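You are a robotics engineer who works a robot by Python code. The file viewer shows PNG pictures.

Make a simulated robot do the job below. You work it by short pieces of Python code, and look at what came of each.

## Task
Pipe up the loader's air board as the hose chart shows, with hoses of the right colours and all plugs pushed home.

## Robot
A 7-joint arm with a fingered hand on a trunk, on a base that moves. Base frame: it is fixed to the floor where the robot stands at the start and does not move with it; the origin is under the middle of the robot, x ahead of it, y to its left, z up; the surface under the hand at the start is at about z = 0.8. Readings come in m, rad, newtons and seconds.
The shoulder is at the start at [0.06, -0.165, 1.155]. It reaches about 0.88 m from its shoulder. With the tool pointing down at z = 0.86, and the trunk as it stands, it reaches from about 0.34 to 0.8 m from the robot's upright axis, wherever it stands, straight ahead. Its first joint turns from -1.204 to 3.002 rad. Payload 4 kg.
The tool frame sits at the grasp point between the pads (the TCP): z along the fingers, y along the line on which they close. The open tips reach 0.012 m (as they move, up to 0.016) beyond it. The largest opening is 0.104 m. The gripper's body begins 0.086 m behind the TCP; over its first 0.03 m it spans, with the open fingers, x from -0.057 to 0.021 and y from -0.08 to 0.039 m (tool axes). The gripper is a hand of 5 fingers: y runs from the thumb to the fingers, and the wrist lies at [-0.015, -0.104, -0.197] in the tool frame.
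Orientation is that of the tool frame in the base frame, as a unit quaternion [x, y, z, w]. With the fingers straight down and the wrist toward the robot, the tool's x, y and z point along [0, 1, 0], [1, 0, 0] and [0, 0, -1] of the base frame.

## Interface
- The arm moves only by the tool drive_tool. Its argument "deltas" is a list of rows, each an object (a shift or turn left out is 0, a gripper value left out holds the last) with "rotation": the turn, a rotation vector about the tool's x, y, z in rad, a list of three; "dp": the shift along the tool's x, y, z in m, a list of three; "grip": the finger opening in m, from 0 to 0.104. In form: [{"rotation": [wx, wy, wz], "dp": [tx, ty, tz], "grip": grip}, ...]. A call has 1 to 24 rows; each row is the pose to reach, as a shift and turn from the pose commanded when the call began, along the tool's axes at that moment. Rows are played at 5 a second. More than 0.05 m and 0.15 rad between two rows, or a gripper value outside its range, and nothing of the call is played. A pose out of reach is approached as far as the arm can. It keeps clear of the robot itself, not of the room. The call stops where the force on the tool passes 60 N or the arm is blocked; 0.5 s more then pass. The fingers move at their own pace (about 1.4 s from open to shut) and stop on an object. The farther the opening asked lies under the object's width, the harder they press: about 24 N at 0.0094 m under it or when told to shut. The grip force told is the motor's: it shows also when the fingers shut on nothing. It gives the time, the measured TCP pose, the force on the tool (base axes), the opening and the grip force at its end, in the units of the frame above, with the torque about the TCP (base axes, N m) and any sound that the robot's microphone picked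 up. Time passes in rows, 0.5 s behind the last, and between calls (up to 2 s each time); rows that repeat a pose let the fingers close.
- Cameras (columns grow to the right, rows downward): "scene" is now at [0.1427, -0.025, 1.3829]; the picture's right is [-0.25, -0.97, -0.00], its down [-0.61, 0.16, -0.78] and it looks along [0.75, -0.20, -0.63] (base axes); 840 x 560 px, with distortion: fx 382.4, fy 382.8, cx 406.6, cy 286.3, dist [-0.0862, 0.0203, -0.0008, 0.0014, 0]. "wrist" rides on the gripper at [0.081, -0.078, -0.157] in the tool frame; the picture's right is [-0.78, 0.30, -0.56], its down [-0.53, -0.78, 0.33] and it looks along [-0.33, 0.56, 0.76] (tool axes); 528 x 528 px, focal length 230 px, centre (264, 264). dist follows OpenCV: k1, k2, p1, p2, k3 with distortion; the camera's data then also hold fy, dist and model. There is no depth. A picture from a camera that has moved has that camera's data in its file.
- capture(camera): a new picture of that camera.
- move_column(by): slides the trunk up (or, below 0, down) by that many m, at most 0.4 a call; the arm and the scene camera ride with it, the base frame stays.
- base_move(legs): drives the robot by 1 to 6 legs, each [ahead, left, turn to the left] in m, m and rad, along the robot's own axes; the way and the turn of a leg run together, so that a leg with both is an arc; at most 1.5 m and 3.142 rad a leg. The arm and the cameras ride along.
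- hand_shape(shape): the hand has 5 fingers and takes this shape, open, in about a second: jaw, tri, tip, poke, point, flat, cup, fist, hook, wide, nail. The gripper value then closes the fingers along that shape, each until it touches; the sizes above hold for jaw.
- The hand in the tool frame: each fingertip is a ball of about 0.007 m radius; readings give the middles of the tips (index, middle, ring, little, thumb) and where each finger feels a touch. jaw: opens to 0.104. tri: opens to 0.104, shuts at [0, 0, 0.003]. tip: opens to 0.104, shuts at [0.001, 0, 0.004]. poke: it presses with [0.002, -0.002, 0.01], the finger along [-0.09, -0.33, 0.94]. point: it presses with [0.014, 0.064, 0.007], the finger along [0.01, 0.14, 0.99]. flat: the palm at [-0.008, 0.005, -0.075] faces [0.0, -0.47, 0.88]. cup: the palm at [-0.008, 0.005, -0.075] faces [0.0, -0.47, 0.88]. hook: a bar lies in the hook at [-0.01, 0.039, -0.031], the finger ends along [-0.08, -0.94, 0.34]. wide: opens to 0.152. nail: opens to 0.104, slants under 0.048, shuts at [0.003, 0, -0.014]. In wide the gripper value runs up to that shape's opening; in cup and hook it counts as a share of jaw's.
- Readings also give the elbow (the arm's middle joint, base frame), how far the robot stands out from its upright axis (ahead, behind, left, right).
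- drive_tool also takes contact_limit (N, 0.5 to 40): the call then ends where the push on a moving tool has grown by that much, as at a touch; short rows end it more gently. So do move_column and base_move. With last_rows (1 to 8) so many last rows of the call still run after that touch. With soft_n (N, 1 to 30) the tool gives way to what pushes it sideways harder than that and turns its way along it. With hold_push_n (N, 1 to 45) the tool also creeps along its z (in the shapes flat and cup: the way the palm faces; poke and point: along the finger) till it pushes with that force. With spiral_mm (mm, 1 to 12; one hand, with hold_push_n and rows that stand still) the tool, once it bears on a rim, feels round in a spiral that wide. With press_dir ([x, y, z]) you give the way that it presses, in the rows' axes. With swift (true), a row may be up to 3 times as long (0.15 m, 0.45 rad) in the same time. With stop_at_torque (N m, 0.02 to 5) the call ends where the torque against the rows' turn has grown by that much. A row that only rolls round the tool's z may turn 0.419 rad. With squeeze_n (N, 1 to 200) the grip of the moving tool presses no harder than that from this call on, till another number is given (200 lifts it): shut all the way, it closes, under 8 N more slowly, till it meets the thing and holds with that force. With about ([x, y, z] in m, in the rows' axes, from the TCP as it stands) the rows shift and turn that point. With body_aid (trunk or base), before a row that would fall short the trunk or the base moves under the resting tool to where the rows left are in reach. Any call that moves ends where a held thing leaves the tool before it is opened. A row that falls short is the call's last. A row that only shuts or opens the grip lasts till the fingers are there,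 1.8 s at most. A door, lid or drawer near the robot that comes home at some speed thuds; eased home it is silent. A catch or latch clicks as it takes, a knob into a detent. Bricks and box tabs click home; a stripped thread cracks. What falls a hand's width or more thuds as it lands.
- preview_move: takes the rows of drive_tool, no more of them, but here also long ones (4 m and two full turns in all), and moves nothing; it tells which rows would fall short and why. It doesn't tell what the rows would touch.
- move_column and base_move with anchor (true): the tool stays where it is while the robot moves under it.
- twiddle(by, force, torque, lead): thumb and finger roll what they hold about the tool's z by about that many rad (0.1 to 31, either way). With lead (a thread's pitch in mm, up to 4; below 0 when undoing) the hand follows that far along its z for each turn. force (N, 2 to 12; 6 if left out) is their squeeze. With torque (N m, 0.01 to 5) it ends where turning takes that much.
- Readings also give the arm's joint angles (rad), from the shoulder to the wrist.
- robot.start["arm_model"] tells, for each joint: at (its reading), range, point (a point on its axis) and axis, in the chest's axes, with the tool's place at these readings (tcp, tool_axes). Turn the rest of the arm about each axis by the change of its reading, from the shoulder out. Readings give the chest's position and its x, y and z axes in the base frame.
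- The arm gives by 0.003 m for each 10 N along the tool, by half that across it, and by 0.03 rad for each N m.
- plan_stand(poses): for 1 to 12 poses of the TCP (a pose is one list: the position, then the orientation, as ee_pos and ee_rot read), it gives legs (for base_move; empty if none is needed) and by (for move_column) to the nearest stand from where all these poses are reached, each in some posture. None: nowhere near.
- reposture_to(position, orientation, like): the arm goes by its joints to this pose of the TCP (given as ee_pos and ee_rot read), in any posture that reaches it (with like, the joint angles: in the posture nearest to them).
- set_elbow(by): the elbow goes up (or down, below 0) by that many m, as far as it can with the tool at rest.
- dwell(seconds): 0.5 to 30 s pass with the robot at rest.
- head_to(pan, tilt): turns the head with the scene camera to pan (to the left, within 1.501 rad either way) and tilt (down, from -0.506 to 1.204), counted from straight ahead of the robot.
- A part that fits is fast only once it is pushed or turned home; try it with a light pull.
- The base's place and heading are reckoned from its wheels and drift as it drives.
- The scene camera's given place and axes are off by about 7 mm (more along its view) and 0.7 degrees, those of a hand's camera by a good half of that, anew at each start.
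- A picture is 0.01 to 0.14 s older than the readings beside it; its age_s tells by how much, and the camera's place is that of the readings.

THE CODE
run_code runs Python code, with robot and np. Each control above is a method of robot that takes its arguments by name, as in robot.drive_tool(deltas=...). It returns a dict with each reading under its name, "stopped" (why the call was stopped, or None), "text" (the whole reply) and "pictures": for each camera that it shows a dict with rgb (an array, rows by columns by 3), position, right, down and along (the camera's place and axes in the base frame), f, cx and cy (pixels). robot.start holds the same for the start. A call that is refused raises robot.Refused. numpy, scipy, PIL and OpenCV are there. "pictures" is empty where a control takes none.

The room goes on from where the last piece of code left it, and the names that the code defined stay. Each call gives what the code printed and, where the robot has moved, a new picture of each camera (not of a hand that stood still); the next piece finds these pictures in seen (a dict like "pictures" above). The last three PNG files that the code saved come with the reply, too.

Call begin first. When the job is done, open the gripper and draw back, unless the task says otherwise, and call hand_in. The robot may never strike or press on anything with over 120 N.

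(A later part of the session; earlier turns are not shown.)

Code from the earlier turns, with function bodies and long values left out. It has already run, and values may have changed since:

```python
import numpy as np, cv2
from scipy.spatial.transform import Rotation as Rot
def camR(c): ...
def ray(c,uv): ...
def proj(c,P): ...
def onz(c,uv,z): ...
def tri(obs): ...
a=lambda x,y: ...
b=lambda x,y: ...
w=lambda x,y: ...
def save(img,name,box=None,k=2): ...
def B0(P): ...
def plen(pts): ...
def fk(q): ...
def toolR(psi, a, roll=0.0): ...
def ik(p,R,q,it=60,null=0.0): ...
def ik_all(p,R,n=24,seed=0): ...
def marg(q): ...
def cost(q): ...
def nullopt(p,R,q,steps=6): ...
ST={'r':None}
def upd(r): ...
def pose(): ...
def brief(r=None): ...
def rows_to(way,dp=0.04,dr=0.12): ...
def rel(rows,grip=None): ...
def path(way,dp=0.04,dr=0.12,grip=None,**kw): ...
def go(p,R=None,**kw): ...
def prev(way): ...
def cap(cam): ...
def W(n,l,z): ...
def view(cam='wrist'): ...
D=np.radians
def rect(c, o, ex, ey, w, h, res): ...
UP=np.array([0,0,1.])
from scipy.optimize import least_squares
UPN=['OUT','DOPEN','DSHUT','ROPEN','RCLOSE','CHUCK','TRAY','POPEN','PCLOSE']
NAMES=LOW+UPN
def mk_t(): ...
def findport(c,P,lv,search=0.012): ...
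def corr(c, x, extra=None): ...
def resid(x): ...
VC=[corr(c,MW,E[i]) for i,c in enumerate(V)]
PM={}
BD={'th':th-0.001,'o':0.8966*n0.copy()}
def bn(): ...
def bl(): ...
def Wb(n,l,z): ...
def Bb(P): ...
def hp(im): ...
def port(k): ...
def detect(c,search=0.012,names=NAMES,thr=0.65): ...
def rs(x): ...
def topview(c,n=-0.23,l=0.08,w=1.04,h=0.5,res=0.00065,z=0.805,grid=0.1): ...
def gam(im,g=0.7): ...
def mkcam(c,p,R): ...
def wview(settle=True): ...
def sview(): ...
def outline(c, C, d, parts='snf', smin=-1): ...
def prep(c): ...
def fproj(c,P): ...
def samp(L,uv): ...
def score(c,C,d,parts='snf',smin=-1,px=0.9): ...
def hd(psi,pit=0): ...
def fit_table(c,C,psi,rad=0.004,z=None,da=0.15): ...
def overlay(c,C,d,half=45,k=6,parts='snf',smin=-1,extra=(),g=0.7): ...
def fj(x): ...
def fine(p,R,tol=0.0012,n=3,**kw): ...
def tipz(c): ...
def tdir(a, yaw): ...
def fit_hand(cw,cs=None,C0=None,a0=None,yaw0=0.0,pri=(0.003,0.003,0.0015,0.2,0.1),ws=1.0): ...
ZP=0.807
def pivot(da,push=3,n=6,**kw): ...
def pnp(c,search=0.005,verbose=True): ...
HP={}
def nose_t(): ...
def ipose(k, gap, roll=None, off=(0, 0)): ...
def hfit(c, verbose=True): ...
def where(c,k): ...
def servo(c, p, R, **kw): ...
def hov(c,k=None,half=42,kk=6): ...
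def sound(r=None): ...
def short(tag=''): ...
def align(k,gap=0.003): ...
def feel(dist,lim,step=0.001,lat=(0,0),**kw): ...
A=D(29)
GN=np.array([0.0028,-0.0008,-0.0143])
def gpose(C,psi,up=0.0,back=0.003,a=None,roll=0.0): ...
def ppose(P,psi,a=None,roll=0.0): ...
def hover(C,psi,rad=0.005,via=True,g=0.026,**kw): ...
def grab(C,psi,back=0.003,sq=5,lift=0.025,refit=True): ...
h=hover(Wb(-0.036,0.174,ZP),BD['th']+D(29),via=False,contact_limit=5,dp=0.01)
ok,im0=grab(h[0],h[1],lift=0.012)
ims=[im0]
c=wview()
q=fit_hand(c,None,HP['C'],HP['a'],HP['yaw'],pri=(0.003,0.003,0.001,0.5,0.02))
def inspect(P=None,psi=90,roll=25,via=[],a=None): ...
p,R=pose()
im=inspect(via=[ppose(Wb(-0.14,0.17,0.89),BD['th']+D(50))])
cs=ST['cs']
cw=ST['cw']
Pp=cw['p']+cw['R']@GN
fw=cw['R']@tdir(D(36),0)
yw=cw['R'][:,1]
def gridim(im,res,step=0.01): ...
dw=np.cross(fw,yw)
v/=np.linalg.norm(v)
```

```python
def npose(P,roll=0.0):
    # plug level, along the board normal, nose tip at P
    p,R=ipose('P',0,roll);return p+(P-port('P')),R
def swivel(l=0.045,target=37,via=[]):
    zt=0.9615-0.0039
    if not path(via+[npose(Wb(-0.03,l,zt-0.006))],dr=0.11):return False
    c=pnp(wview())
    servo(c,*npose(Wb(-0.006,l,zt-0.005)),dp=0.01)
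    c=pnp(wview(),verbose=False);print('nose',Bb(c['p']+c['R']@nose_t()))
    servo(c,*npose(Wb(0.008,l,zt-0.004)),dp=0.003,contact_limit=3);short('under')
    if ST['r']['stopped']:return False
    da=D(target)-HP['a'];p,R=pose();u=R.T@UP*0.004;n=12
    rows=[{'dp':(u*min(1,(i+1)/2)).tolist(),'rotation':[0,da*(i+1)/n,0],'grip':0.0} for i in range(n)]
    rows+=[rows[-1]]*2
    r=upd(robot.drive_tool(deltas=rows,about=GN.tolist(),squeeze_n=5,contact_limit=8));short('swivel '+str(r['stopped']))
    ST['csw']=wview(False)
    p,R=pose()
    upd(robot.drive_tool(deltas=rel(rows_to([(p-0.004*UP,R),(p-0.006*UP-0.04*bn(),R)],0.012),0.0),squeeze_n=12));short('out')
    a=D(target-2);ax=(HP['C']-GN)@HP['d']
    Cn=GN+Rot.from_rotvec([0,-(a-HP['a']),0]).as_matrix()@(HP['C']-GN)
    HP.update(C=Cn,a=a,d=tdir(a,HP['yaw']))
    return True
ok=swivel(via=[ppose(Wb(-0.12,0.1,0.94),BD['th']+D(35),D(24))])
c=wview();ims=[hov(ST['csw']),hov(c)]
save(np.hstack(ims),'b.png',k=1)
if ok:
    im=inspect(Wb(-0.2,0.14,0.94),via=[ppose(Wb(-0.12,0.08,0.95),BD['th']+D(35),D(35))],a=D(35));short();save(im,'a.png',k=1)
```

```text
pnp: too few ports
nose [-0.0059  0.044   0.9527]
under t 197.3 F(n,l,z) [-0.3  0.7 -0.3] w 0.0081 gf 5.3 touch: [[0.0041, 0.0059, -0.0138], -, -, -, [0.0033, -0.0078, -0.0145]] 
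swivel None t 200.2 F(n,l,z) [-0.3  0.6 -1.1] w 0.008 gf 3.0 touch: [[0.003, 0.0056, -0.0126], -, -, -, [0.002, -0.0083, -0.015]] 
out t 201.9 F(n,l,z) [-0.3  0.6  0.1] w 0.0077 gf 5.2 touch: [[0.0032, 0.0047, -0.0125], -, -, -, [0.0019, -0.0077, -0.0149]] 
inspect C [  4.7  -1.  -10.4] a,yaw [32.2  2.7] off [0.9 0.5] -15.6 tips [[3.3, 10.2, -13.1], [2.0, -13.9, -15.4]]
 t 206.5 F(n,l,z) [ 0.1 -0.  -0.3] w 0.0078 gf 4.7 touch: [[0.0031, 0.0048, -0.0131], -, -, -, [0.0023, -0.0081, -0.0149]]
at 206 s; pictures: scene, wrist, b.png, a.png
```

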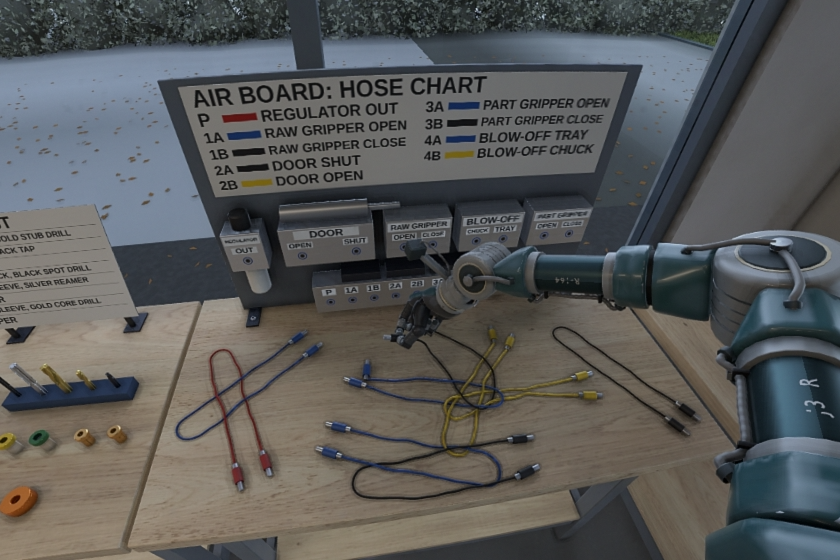

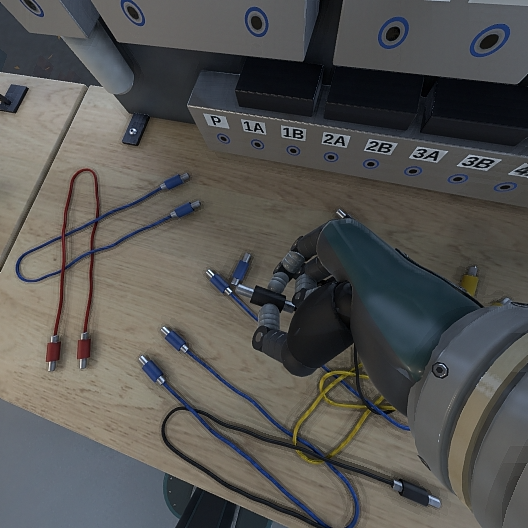

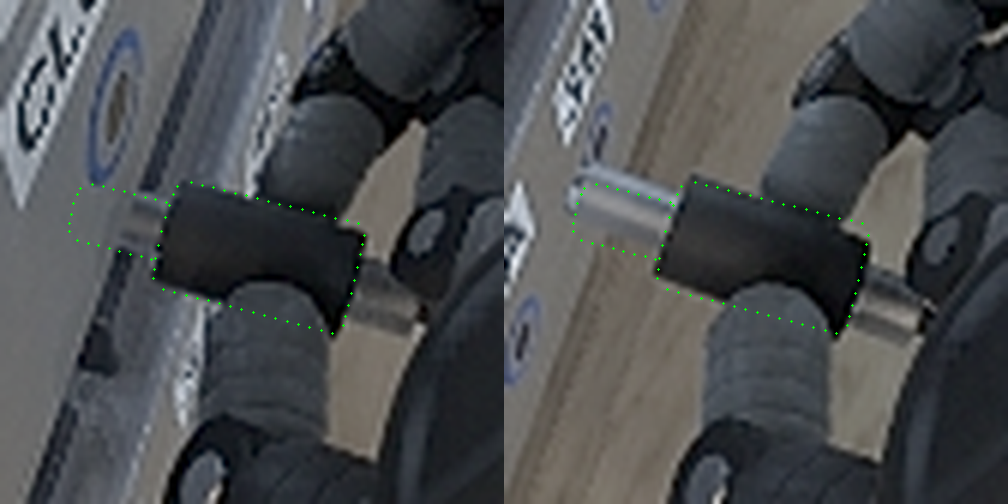

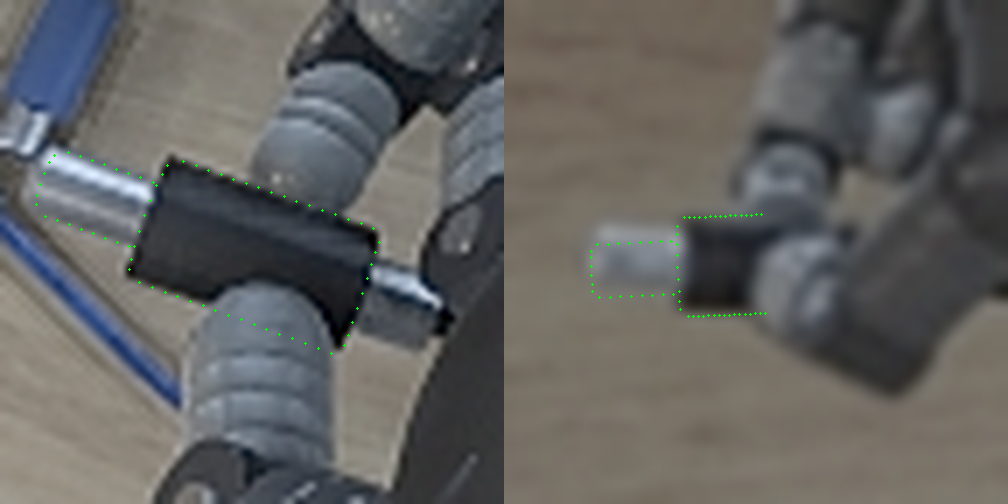

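```python
upd(robot.move_column(by=-0.15,anchor=True));brief()
way=[ppose(Wb(-0.31,0.17,0.97),BD['th']+D(90),D(28),roll=D(30))]
print(prev(way))
HP.update(a=D(27),yaw=0.0)
im=inspect(Wb(-0.31,0.17,0.97),roll=30,a=D(28));short();brief()
save(im,'a.png',k=1)
cs=ST['cs'];cw=ST['cw'];Pp=cw['p']+cw['R']@GN;fw=cw['R']@tdir(D(28),0);yw=cw['R'][:,1];dw=np.cross(fw,yw)
print('dist',np.linalg.norm(Pp-cs['position']))
Pc=cw['position'];v=cs['position']-Pc;v/=np.linalg.norm(v);print('view dir at camera',v@fw,v@yw,v@dw,'cam f',(Pc-Pp)@fw)
ey=np.cross(v,fw);ey/=np.linalg.norm(ey)
if ey@dw<0:ey=-ey
save(np.hstack([gridim(rect(cs,Pc,-fw,ey,0.12,0.12,0.0002),0.0002),gridim(rect(cs,Pp,-fw,dw,0.12,0.12,0.0002),0.0002)]),'b.png',k=1)
```

```text
t: 209.2 | ee_pos: [0.7066, -0.0422, 0.9284] | ft_force: [-0.1, 1.0, 0.1] | torque: [0.02, -0.03, 0.02] | gripper_width: 0.0078 | grip_force: 5.4 | fingertips: [[0.0033, 0.0102, -0.0131], [-0.0093, -0.0019, -0.058], [-0.0261, -0.0037, -0.0642], [-0.0363, -0.0067, -0.0704], [0.0031, -0.0145, -0.0154]] | touch: [[0.0028, 0.0047, -0.013], -, -, -, [0.0029, -0.0081, -0.0148]] | joint angles: [1.864, 0.82, -1.923, 1.649, -1.213, 0.885, -2.098]
every row is in reach
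fingertips at the last pose, as now bent (base frame): [[0.619, 0.007, 0.962], [0.617, -0.025, 0.997], [0.61, -0.042, 0.997], [0.605, -0.053, 0.997], [0.6, 0.012, 0.975]]
inspect C [ 5.1 -0.1 -9.6] a,yaw [21.4 -4.2] off [0.1 0.2] -16.5 tips [[3.6, 9.9, -13.4], [3.4, -13.9, -15.2]]
 t 210.9 F(n,l,z) [-0.  -0.3 -0.2] w 0.0077 gf 5.0 touch: [[0.0042, 0.0065, -0.0133], -, -, -, [0.0033, -0.0088, -0.0148]] 
t: 210.9 | ee_pos: [0.6079, 0.0107, 0.955] | ft_force: [0.2, -0.7, 0.3] | mean force: [-0.09, -0.27, -0.23] | torque: [0.0, -0.01, 0.01] | gripper_width: 0.0077 | grip_force: 5.0 | fingertips: [[0.0036, 0.0099, -0.0134], [-0.0092, -0.0014, -0.0581], [-0.0254, -0.0049, -0.065], [-0.0365, -0.0059, -0.0715], [0.0034, -0.0139, -0.0152]] | touch: [[0.0042, 0.0065, -0.0133], -, -, -, [0.0033, -0.0088, -0.0148]] | joint angles: [2.028, 0.864, -1.944, 1.979, -1.267, 1.023, -1.834]
dist 0.4806624361875747
view dir at camera 0.06704768638016258 -0.9955723714977665 0.0658806562002955 cam f 0.004181024791747359
at 211 s; pictures: scene, wrist, a.png, b.png
```

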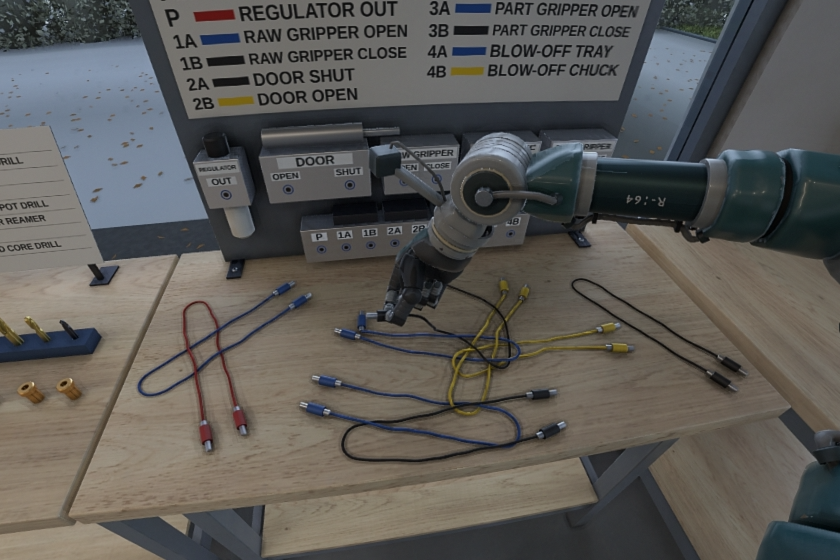

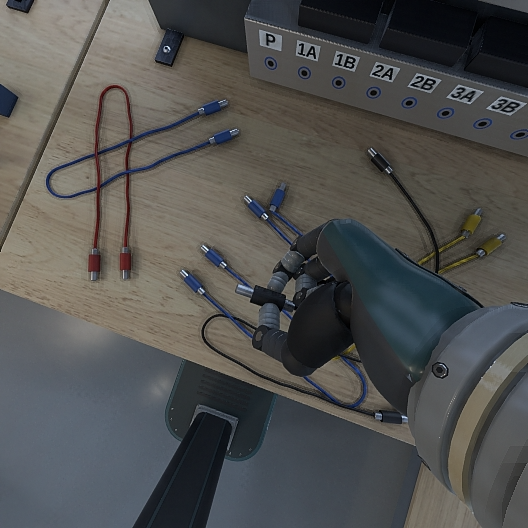

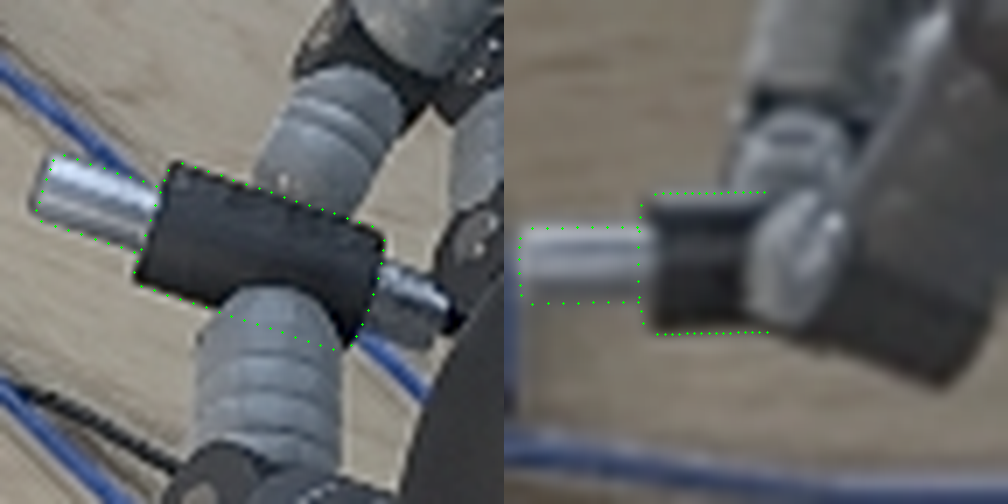

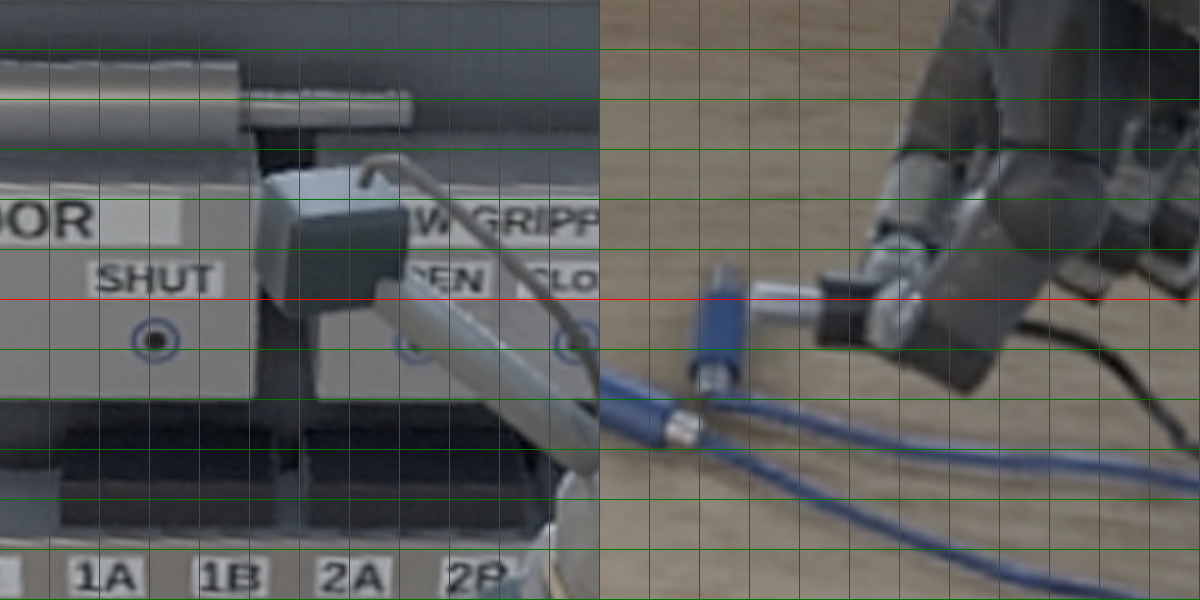

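```python
def spnp(c,search=0.008,verbose=True):
    o=detect(c,search,thr=0.62)
    if len(o)<4:
        print('spnp: too few');return c
    Pk=np.array([port(k) for k,_ in o]);U=np.array([u for _,u in o])
    mk=lambda x:corr(c,np.zeros(6),x)
    f=lambda x:np.r_[((fproj(mk(x),Pk)-U)/0.12).ravel(),x[:3]/0.0015,x[3:]/0.003]
    q=least_squares(f,np.zeros(6),loss='soft_l1',x_scale=0.001)
    if verbose:print('spnp',len(o),np.round(q.x[:3]*1e3,1),np.round(q.x[3:],4),'rms',round(np.sqrt(np.mean(q.fun[:-6]**2))*0.12,2))
    return mk(q.x)
cw2=pnp(cw);cs2=spnp(cs);cs2['p'],cs2['R']=cw2['p'],cw2['R']
fw=cw2['R']@tdir(D(22),0);yw=cw2['R'][:,1];dw=np.cross(fw,yw);Pp=cw2['p']+cw2['R']@GN
vs=cs2['position']-Pp;vs/=np.linalg.norm(vs);vw=cw2['position']-Pp;vw/=np.linalg.norm(vw)
print('scene dir',vs@fw,vs@yw,vs@dw,' wrist dir',vw@fw,vw@yw,vw@dw)
def ticks(im,res,step=0.005):
    im=gam(im).copy();H,Wd=im.shape[:2]
    for g in np.arange(-0.1,0.1,step):
        for g2 in np.arange(-0.1,0.1,step):
            x=int(round(g/res+(Wd-1)/2));y=int(round(g2/res+(H-1)/2))
            cv2.circle(im,(x,y),2 if min(abs(g),abs(g2))<1e-6 else 1,(255,0,0) if min(abs(g),abs(g2))<1e-6 else (0,255,0),-1)
    return im
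O=Pp+0.015*fw
save(np.hstack([ticks(rect(cw2,O,-fw,-yw,0.07,0.04,0.0001),0.0001),ticks(rect(cs2,O,-fw,dw,0.07,0.04,0.0001),0.0001)]),'a.png',k=1)
```

```text
pnp 7 dx mm [ 1.  -0.8  0. ] dr [-0.0002 -0.0005 -0.0005] rms 0.02
spnp 8 [0.6 0.1 0.2] [ 0.      0.0011 -0.0001] rms 0.07
scene dir 0.09254709224348875 -0.9557596711856858 -0.2792104701695584  wrist dir 0.1162940952926329 -0.44632394637566336 -0.8872827161010876
at 211 s; pictures: a.png
```

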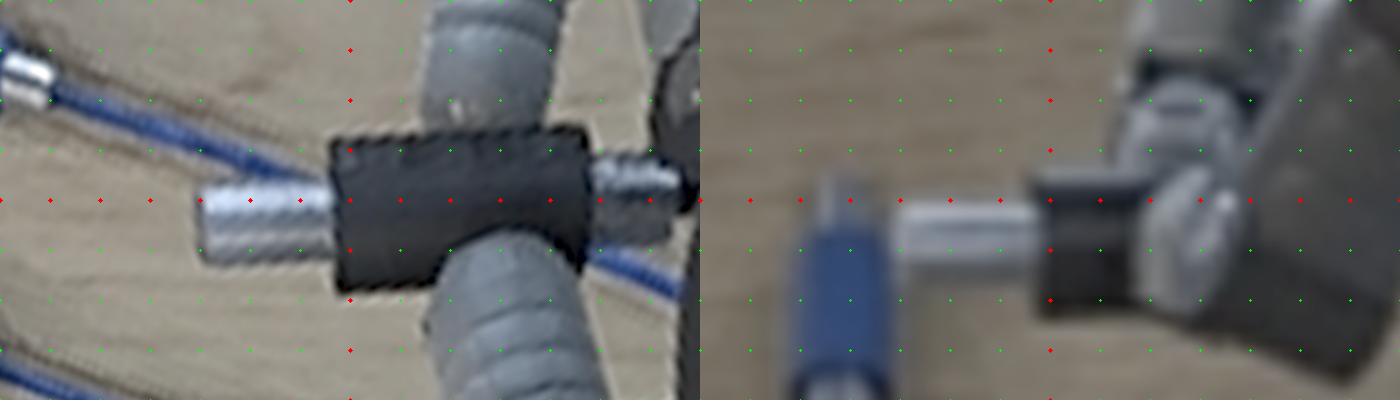

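```python
HP.update(C=np.array([0.0054,0.0003,-0.0092]),a=D(21),yaw=D(-4.2));HP['d']=tdir(HP['a'],HP['yaw'])
def ipose(k,gap,roll=None,off=(0,0),tilt=None):
    roll=HP.get('roll',0.0) if roll is None else roll
    tilt=HP.get('tilt',None) if tilt is None else tilt
    d=tdir(max(HP['a'],tilt or 0),HP['yaw']);y=np.array([0,1.,0]);y=y-d*(y@d);y/=np.linalg.norm(y)
    Rt=np.array([d,y,np.cross(d,y)]).T;Rw=np.array([bn(),-bl(),-UP]).T
    R=Rot.from_rotvec(bn()*roll).as_matrix()@Rw@Rt.T
    return port(k)-gap*bn()+off[0]*bl()+off[1]*UP-R@nose_t(),R
def camfront(c):
    return Bb(c['position'])[0]+0.010
HP.update(tilt=D(25),roll=D(6));k='1B'
upd(robot.move_column(by=0.12,anchor=True))
path([ppose(Wb(-0.16,0.17,0.90),BD['th']+D(45),D(27),roll=D(12)),ipose(k,0.04)],dr=0.11);brief()
def align(k,gap=0.003,off=(0,0),refit=True):
    ims=[]
    c=pnp(wview())
    if refit:hfit(c)
    where(c,k);ims.append(hov(c,k))
    for i in range(4):
        if not servo(c,*ipose(k,gap+(0.004 if i==0 else 0),off=off),dp=0.008,contact_limit=4):return False,ims,c
        c=pnp(wview(),verbose=(i==0))
        if i==0 and refit:hfit(c)
        e=where(c,k)
        if np.hypot(e[1]-off[0],e[2]-off[1])<0.0006:break
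    ims.append(hov(c,k));print('camera front n',round(camfront(c),4));return True,ims,c
ok,ims,c=align(k)
if ok:
    e=where(c,k);feel(-e[0]+0.006,3,squeeze_n=20);c=pnp(wview(False));where(c,k);ims.append(hov(c,k));print('camera front n',round(camfront(c),4))
save(np.hstack(ims),'a.png',k=1)
```

```text
t: 216.9 | ee_pos: [0.8477, -0.0502, 0.8366] | ft_force: [0.2, -1.6, 0.3] | torque: [0.01, -0.01, -0.01] | gripper_width: 0.008 | grip_force: 4.9 | fingertips: [[0.0029, 0.0098, -0.0139], [-0.0092, -0.0014, -0.0581], [-0.025, -0.0049, -0.0638], [-0.0368, -0.0065, -0.0698], [0.0017, -0.014, -0.0151]] | touch: [[0.0034, 0.006, -0.0145], -, -, -, [0.0029, -0.0083, -0.0158]] | joint angles: [1.428, -0.007, -2.012, 0.798, -2.002, 1.424, -0.342]
pnp 5 dx mm [ 0.3 -0.7  0.7] dr [-0.0033  0.0005  0.0002] rms 0.03
hand: C [ 5.  -0.2 -9.4] yaw -4.0 sc 7.3
nose vs 1B: n,l,z mm [-38.6   1.    1.4] yaw -0.5 pitch 4.2
pnp: too few ports
hand: C [ 4.9 -0.5 -9.4] yaw -6.5 sc 7.1
nose vs 1B: n,l,z mm [-8.8 -1.  -1. ] yaw 1.9 pitch 4.3
nose vs 1B: n,l,z mm [-3.5 -0.8 -0. ] yaw 0.2 pitch 3.8
nose vs 1B: n,l,z mm [-4.6  0.2 -0.2] yaw -0.3 pitch 3.9
camera front n -0.002
nose vs 1B: n,l,z mm [-4.6  0.2 -0.2] yaw -0.3 pitch 3.9
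feel moved [-0.3 -0.4  0.8] stop=False t 224.4 F(n,l,z) [-0.4 -0.9 -0.4] w 0.0061 gf 8.9 touch: [[0.0033, 0.0052, -0.0131], -, -, -, [0.0033, -0.0082, -0.0137]] 
pnp: too few ports
nose vs 1B: n,l,z mm [-4.4  0.5  0.4] yaw -0.4 pitch 3.8
camera front n -0.0013
at 225 s; pictures: scene, wrist, a.png
```

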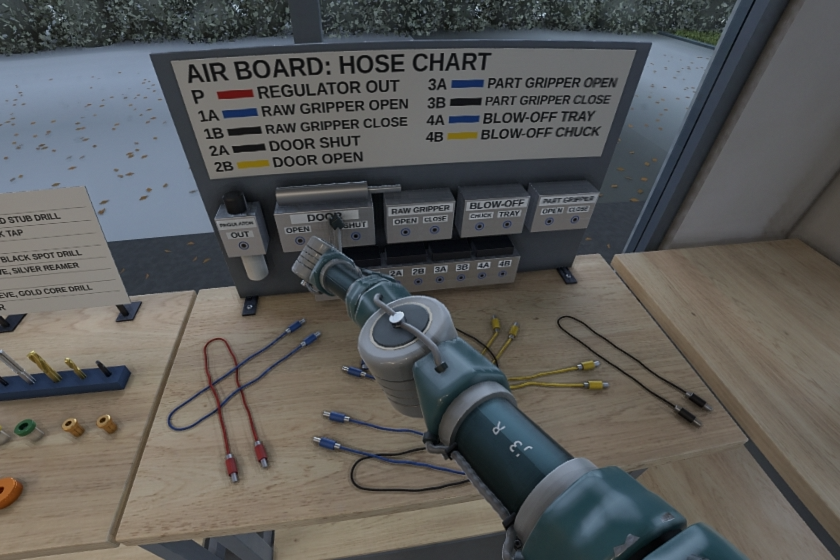

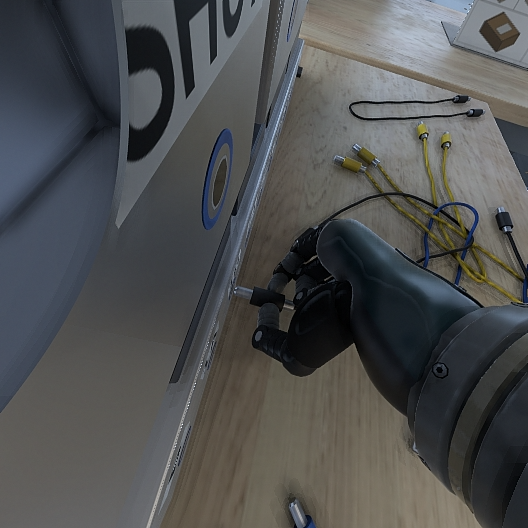

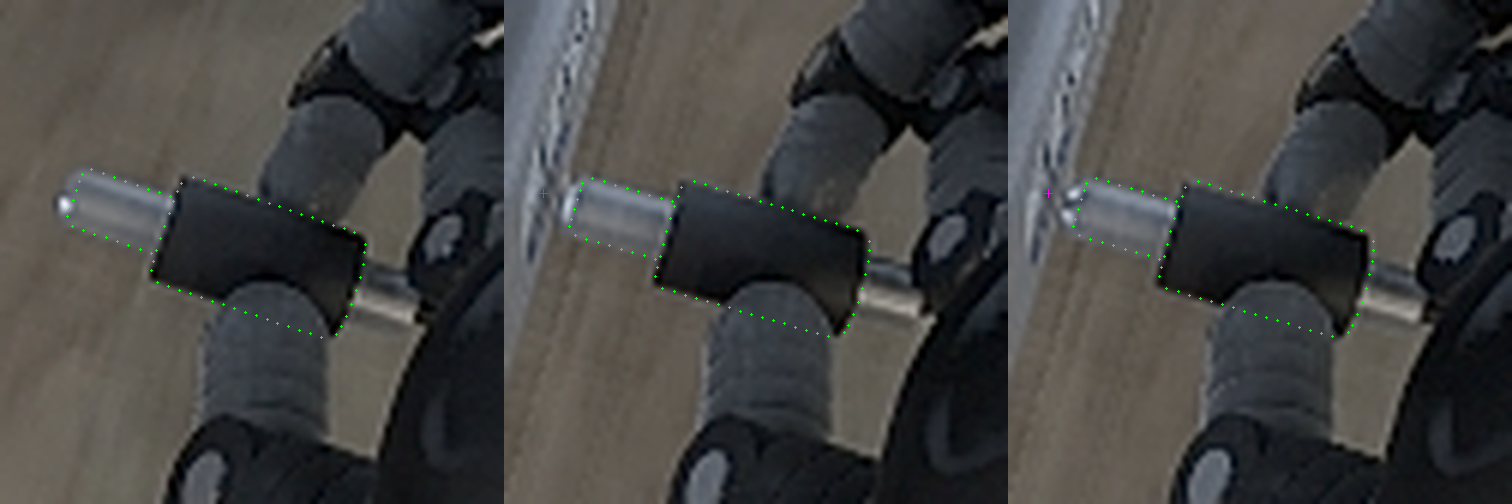

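```python
print(ST['r']['text'])
p,R=pose()
upd(robot.drive_tool(deltas=rel(rows_to([(p-0.07*bn()+0.01*UP,R)],0.015),0.0),squeeze_n=12));short()
def base():
    x,y,h=ST['r']['robot x, y, heading'];q=Bb(np.array([x,y,0]));return np.array([q[0],q[1],h-BD['th']])
def base_to(n,l,h=0.0,anchor=False):
    b0=base();dn,dl=n-b0[0],l-b0[1];c_,s_=np.cos(b0[2]),np.sin(b0[2])
    legs=[]
    if np.hypot(dn,dl)>0.01:legs.append([c_*dn+s_*dl,-s_*dn+c_*dl,0])
    if abs(h-b0[2])>0.03:legs.append([0,0,h-b0[2]])
    if not legs:return
    r=upd(robot.base_move(legs=legs,**({'anchor':True} if anchor else {})));print('base',base(),r['stopped'])
print(base())
base_to(-0.735,0.32,0,anchor=True);brief()
def relocate(cs,search=0.02):
    # update the board pose from wrist or scene views
    for it in range(2):
        obs=[(c,detect(c,search if it==0 else 0.005,thr=0.66)) for c in cs]
        n_=sum(len(o) for c,o in obs)
        if n_<4:print('relocate: too few',n_);return False
        o0,t0=BD['o'].copy(),BD['th'];piv=Wb(0,0.1,0)
        def setb(x):
            Rz=Rot.from_rotvec([0,0,x[2]]).as_matrix();BD['th']=t0+x[2];BD['o']=piv+Rz@(o0-piv)+np.array([x[0],x[1],0])
        def f(x):
            setb(x);return np.r_[np.concatenate([((fproj(c,np.array([port(k) for k,_ in o]))-np.array([u for _,u in o]))/0.4).ravel() for c,o in obs if o]),x[:2]/0.02,x[2]/0.02]
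        q=least_squares(f,np.zeros(3),loss='cauchy',x_scale=0.001);setb(q.x)
        print('relocate',n_,np.round(q.x*1e3,1),'rms',round(np.sqrt(np.mean(q.fun[:-3]**2))*0.4,2))
    return True
c=wview();relocate([c]);c=pnp(c)
```

```text
t: 224.4
ee_pos: [0.8809, -0.061, 0.8368]
ee_rot: [0.957, -0.196, 0.214, -0.009]
ft_force: [-0.6, -0.8, -0.4]
torque: [0.04, 0.0, 0.02]
gripper_width: 0.0061
grip_force: 8.9
shape: nail
fingertips: [[0.0026, 0.01, -0.0135], [-0.0087, -0.0012, -0.0583], [-0.0251, -0.005, -0.0657], [-0.0377, -0.0065, -0.0713], [0.0027, -0.014, -0.0143]]
touch: [[0.0033, 0.0052, -0.0131], -, -, -, [0.0033, -0.0082, -0.0137]]
joint angles: [1.307, -0.255, -1.918, 0.182, -2.033, 1.342, -0.651]
elbow: [0.5158, 0.0191, 1.1126]
out of reach, approached as far as the arm can: row 3 (row 3: the arm is stretched; short by 0.003 m and 0.0 rad)
joints allow a turn about the tool's z of: [0.0, -1.571]
trunk travel left (down, up): [-0.7, 0.21]
robot x, y, heading: [0.1736, 0.1724, -0.261]
stands out: [0.753, 0.24, 0.24, 0.24]
chest position: [0.1772, 0.1701, 1.2041]
chest axes: [[0.9667, -0.256, -0.0035], [0.256, 0.9667, 0.0006], [0.0033, -0.0015, 1.0]]
head pan, tilt: [-0.15, 0.749]
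 t 228.6 F(n,l,z) [-0.3 -0.1 -0.1] w 0.0072 gf 5.4 touch: [[0.0023, 0.0046, -0.0127], -, -, -, [0.0048, -0.0089, -0.0138]] 
[-0.7746  0.213   0.006 ]
base [-0.7342  0.3127  0.013 ] None
t: 231.5 | ee_pos: [0.8111, -0.047, 0.8478] | ft_force: [-0.7, 0.2, -0.7] | torque: [0.03, -0.01, 0.0] | gripper_width: 0.0072 | grip_force: 5.7 | fingertips: [[0.0026, 0.01, -0.0135], [-0.009, -0.0021, -0.0573], [-0.0252, -0.0036, -0.066], [-0.0377, -0.0065, -0.0713], [0.0042, -0.0141, -0.015]] | touch: [[0.0029, 0.0045, -0.013], -, -, -, [0.0042, -0.0084, -0.0139]] | joint angles: [1.395, 0.454, -1.822, 1.422, -2.236, 1.621, -0.192]
relocate 9 [-0.1  1.7  0. ] rms 0.15
relocate 9 [-0.  0. -0.] rms 0.16
pnp 8 dx mm [ 0.1  0.1 -0.1] dr [-0.0018  0.0005 -0.0005] rms 0.04
at 232 s; pictures: scene, wrist
```

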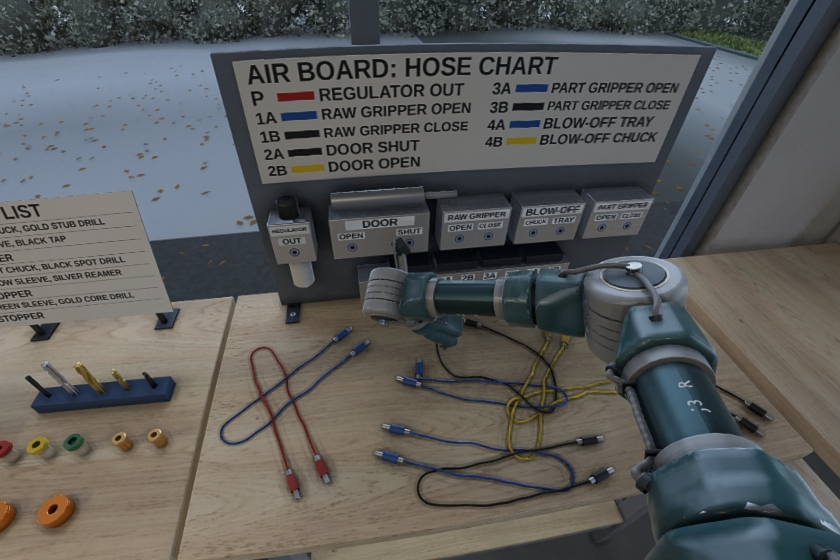

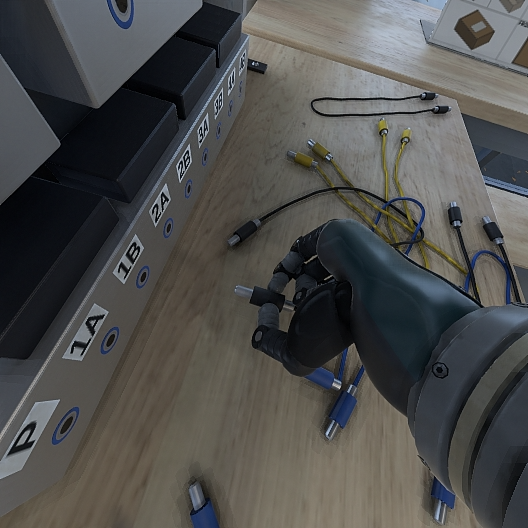

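```python
def ipose(k,gap,roll=None,off=(0,0),tilt=None):
    roll=HP.get('roll',0.0) if roll is None else roll
    tilt=HP.get('tilt',None) if tilt is None else tilt
    yaw=HP['yaw'] if k in UPN else max(HP['yaw'],D(-2.5))
    d=tdir(max(HP['a'],tilt or 0),yaw);y=np.array([0,1.,0]);y=y-d*(y@d);y/=np.linalg.norm(y)
    Rt=np.array([d,y,np.cross(d,y)]).T;Rw=np.array([bn(),-bl(),-UP]).T
    R=Rot.from_rotvec(bn()*roll).as_matrix()@Rw@Rt.T
    return port(k)-gap*bn()+off[0]*bl()+off[1]*UP-R@nose_t(),R
def pnp(c,search=0.004,verbose=True,thr=0.6):
    names=[k for k in NAMES if k not in DONE]
    o=[]
    for k in names:
        v=c['position']-port(k);g=-(v@bn())/np.linalg.norm(v)
        if g<0.13:continue
        f=findport(c,port(k),bl(),search)
        if f and f[1]>thr:o.append((k,f[0]))
    c['np']=len(o)
    if len(o)<1:
        if verbose:print('pnp: no ports')
        return c
    Pk=np.array([port(k) for k,_ in o]);U=np.array([u for _,u in o])
    def mk(x): return mkcam(c,c['p']+x[:3],Rot.from_rotvec(x[3:]).as_matrix()@c['R'])
    f=lambda x:np.r_[((fproj(mk(x),Pk)-U)/0.2).ravel(),x[:3]/0.001,x[3:]/0.003]
    q=least_squares(f,np.zeros(6),loss='soft_l1',x_scale=0.001)
    if verbose:print('pnp',len(o),'dx mm',np.round(q.x[:3]*1e3,1),'rms',round(np.sqrt(np.mean(q.fun[:-6]**2))*0.2,2))
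    return mk(q.x)
DONE=set()
HP.update(tilt=D(32),roll=D(3));k='1B'
go(*ipose(k,0.025),dp=0.015,dr=0.06)
ok,ims,c=align(k)
if ok:
    e=where(c,k);feel(-e[0]+0.005,3,squeeze_n=20);c=pnp(wview(False));where(c,k);ims.append(hov(c,k));print('camera front n',round(camfront(c),4))
save(np.hstack(ims),'a.png',k=1)
```

```text
pnp 3 dx mm [-1.1  0.6  0.3] rms 0.04
hand: C [ 5.  -0.9 -9.3] yaw -7.0 sc 6.3
nose vs 1B: n,l,z mm [-22.1   3.1   0.5] yaw 4.1 pitch 11.2
pnp 1 dx mm [-0.7 -0.2 -0.2] rms 0.0
hand: C [ 4.9 -1.1 -9.4] yaw -8.2 sc 6.2
nose vs 1B: n,l,z mm [-6.9  0.2 -0.1] yaw 5.3 pitch 11.3
camera front n -0.0307
nose vs 1B: n,l,z mm [-6.9  0.2 -0.1] yaw 5.3 pitch 11.3
feel moved [ 4.4 -0.5 -0.9] stop=True t 238.9 F(n,l,z) [-2.6 -0.3 -0.8] w 0.0072 gf 14.4 touch: [[0.0035, 0.0047, -0.0127], -, -, -, [0.003, -0.0086, -0.0139]] 
pnp 3 dx mm [ 0.3 -1.2  0.4] rms 0.05
nose vs 1B: n,l,z mm [-1.5 -0.3 -0.8] yaw 5.4 pitch 11.1
camera front n -0.0247
at 239 s; pictures: scene, wrist, a.png
```

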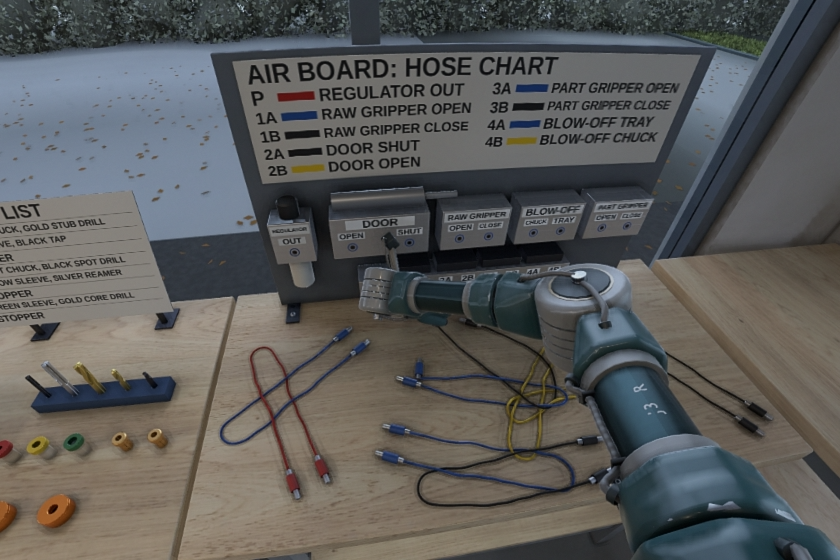

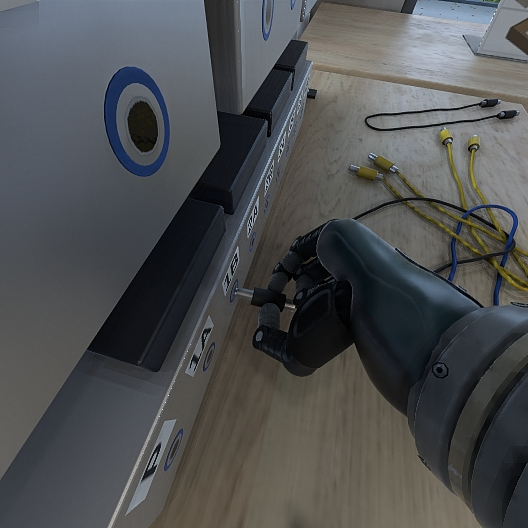

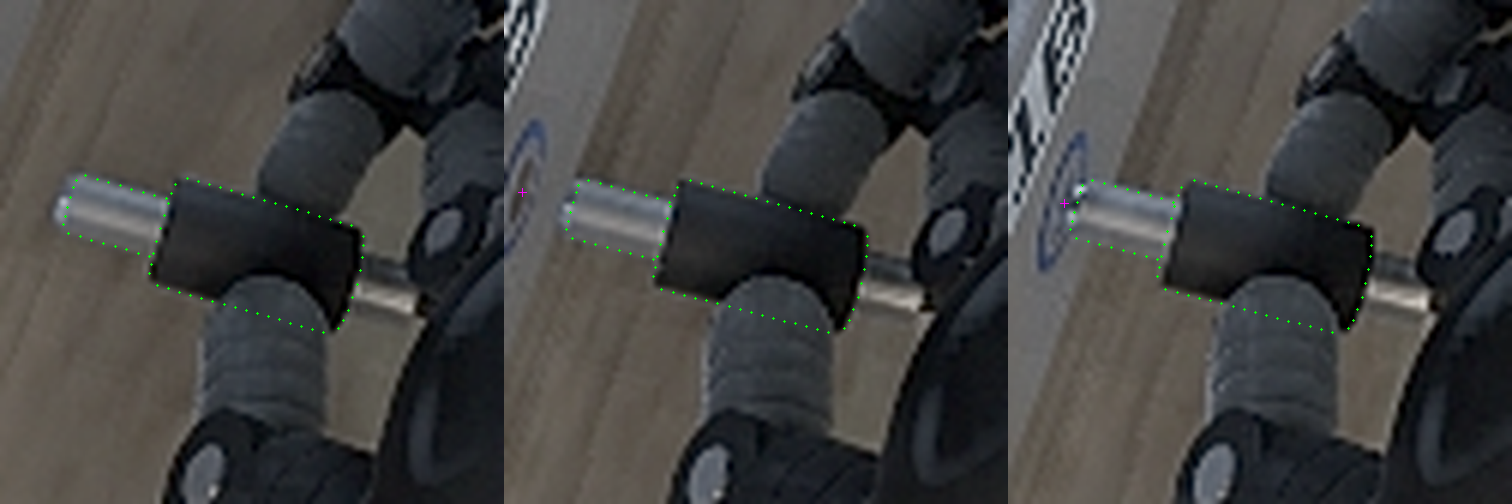

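```python
def ipose(k,gap,roll=None,off=(0,0),tilt=None):
    roll=HP.get('roll',0.0) if roll is None else roll
    tilt=HP.get('tilt',None) if tilt is None else tilt
    yaw=max(HP['yaw'],HP.get('ymin',-1))
    d=tdir(max(HP['a'],tilt or 0),yaw);y=np.array([0,1.,0]);y=y-d*(y@d);y/=np.linalg.norm(y)
    Rt=np.array([d,y,np.cross(d,y)]).T;Rw=np.array([bn(),-bl(),-UP]).T
    R=Rot.from_rotvec(bn()*roll).as_matrix()@Rw@Rt.T
    return port(k)-gap*bn()+off[0]*bl()+off[1]*UP-R@nose_t(),R
HP.update(tilt=D(28),ymin=D(-4))
LOS=np.array([0.42,0.91])
def probe(k,off,c,depth=0.004,lim=2.5):
    p,R=pose();e=Bb(c['p']+c['R']@nose_t())-PM[k]
    if e[0]>-0.004: go(p-(e[0]+0.005)*bn(),R,dp=0.003);c=pnp(wview(),verbose=False)
    for i in range(3):
        servo(c,*ipose(k,0.0045,off=off),dp=0.003,dr=0.03)
        c=pnp(wview(),verbose=False);hfit(c,verbose=False);e=Bb(c['p']+c['R']@nose_t())-PM[k]
        if np.hypot(e[1]-off[0],e[2]-off[1])<0.0006:break
    r=feel(-e[0]+depth,lim);c=pnp(wview(False),verbose=False);hfit(c);e=where(c,k);print('   cam front',round(camfront(c),4),'ports',c['np'])
    return c,e
ims=[]
for sft in [0.0012,0.003,-0.0015]:
    c,e=probe(k,LOS*sft,c);ims.append(hov(c,k))
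    if e[0]>0.001 or ST['r']['gripper_width']<0.004:break
save(np.hstack(ims),'a.png',k=1)
```

```text
feel moved [ 2.  -1.8 -1.4] stop=True t 249.6 F(n,l,z) [-0.1 -0.4 -0.5] w 0.0074 gf 12.5 touch: [[0.0048, 0.0045, -0.013], -, -, -, [0.0039, -0.0081, -0.0134]] 
hand: C [ 4.7 -0.6 -9.5] yaw -5.9 sc 6.8
nose vs 1B: n,l,z mm [-1.5 -0.8  0.6] yaw 1.6 pitch 7.0
   cam front -0.0108 ports 1
feel moved [7.  0.5 1. ] stop=True t 256.6 F(n,l,z) [0.3 0.7 0.7] w 0.0065 gf 16.6 touch: [[0.0048, 0.0061, -0.0126], -, -, -, [0.003, -0.0083, -0.0134]] 
hand: C [  2.5   0.2 -10.3] yaw -0.4 sc 7.3
nose vs 1B: n,l,z mm [0.  0.1 1.1] yaw -3.9 pitch 6.7
   cam front -0.0068 ports 1
feel moved [ 6.3 -0.4  0.2] stop=True t 264.4 F(n,l,z) [ 0.6 -1.  -0.8] w 0.0058 gf 16.0 touch: [[0.0052, 0.005, -0.012], -, -, -, [0.0047, -0.0077, -0.0147]] 
hand: C [  2.7   1.  -10.2] yaw -4.4 sc 7.0
nose vs 1B: n,l,z mm [ 0.6 -0.8 -1.4] yaw 2.3 pitch 7.1
   cam front -0.0098 ports 1
at 264 s; pictures: scene, wrist, a.png
```

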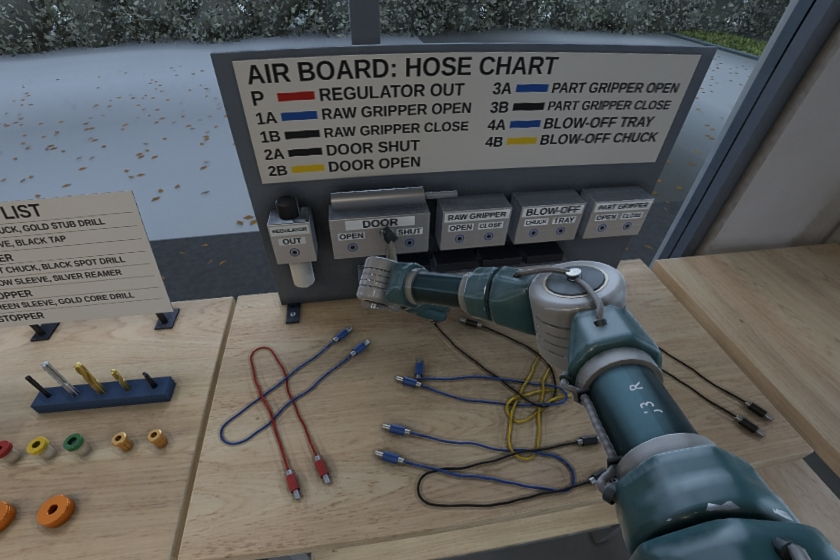

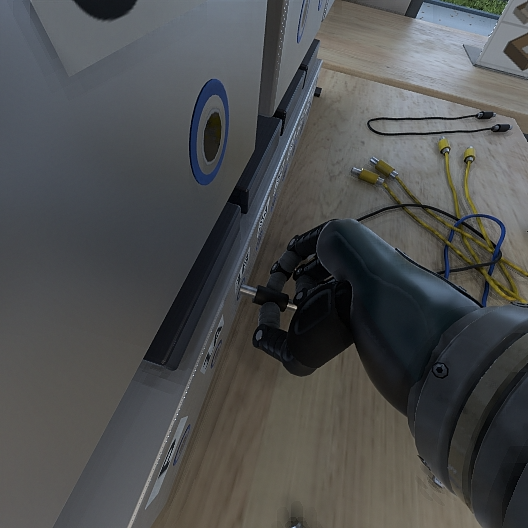

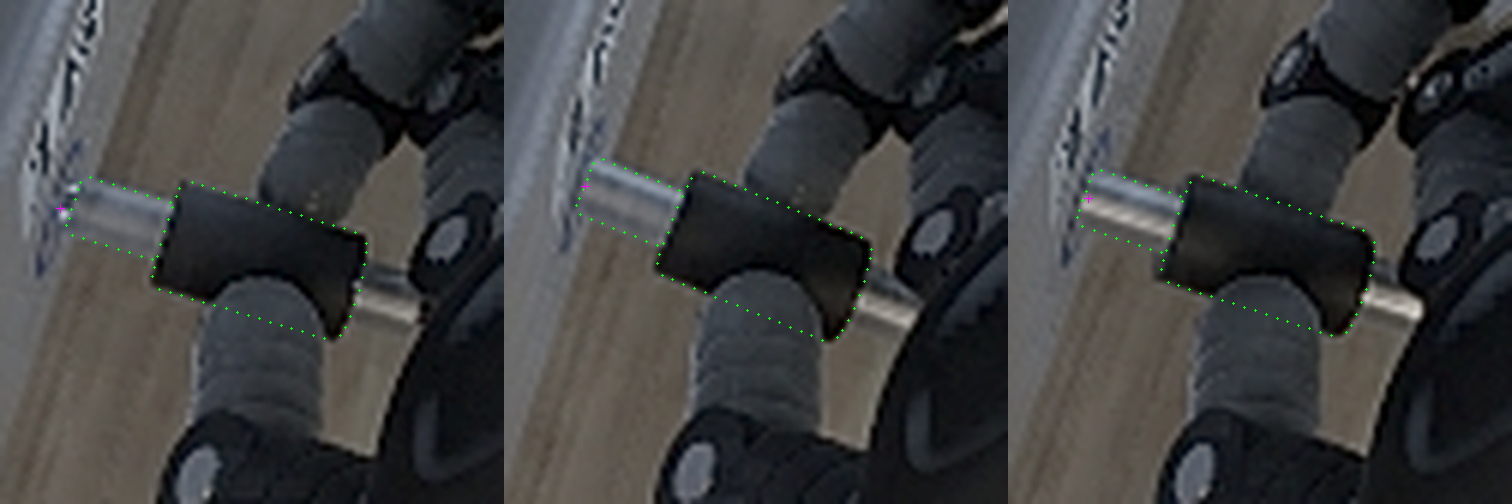

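```python
def step(dn=0,dl=0,dz=0,da=0,n=4,lim=8,dyaw=0,**kw):
    p,R=pose();P=p+R@GN
    R2=Rot.from_rotvec(UP*D(dyaw)).as_matrix()@R@Rot.from_rotvec([0,D(da),0]).as_matrix()
    P2=P+1e-3*(dn*bn()+dl*bl()+dz*UP);p2=P2-R2@GN
    rv=Rot.from_matrix(R.T@R2).as_rotvec()
    rows=[(p+(p2-p)*(i+1)/n,R@Rot.from_rotvec(rv*(i+1)/n).as_matrix()) for i in range(n)]
    r=upd(robot.drive_tool(deltas=rel(rows),contact_limit=lim,**kw))
    p1,R1=pose();short(f"step {np.round((Bb(p1+R1@GN)-Bb(P))*1e3,1)} stop={bool(r['stopped'])}")
def look(k,fit=True):
    c=pnp(wview(False),verbose=False)
    if fit:hfit(c)
    where(c,k);print('   cam front',round(camfront(c),4),'pinch',np.round((Bb(c['p']+c['R']@GN)-PM[k])*1e3,1));return c
ims=[]
step(dn=1.5,dl=0.8,dz=2.5,da=1.5,squeeze_n=24);c=look(k);ims.append(hov(c,k))
step(dn=2,dl=0.5,dz=2,da=1.5);c=look(k);ims.append(hov(c,k))
save(np.hstack(ims),'a.png',k=1.3)
```

```text
step [ 0.9 -0.4  4.1] stop=False t 265.6 F(n,l,z) [-2.7  0.3 -2.1] w 0.0064 gf 15.5 touch: [[0.0035, 0.0062, -0.0122], -, -, -, [0.0033, -0.0078, -0.0155]] 
hand: C [  2.5   0.7 -10.3] yaw -5.7 sc 7.1
nose vs 1B: n,l,z mm [1.8 0.2 2. ] yaw 3.3 pitch 8.6
   cam front -0.0122 pinch [-25.    0.1   1.9]
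step [ 3.  -0.2  0.9] stop=False t 266.7 F(n,l,z) [-4.3 -0.  -3.7] w 0.006 gf 23.7 touch: [[0.0051, 0.005, -0.0099], -, -, -, [0.0041, -0.0085, -0.0128]] 
hand: C [  2.5   0.8 -10.3] yaw -7.6 sc 6.5
nose vs 1B: n,l,z mm [3.4 0.7 2.8] yaw 5.4 pitch 10.0
   cam front -0.0149 pinch [-23.4  -0.2   2. ]
at 267 s; pictures: scene, wrist, a.png
```

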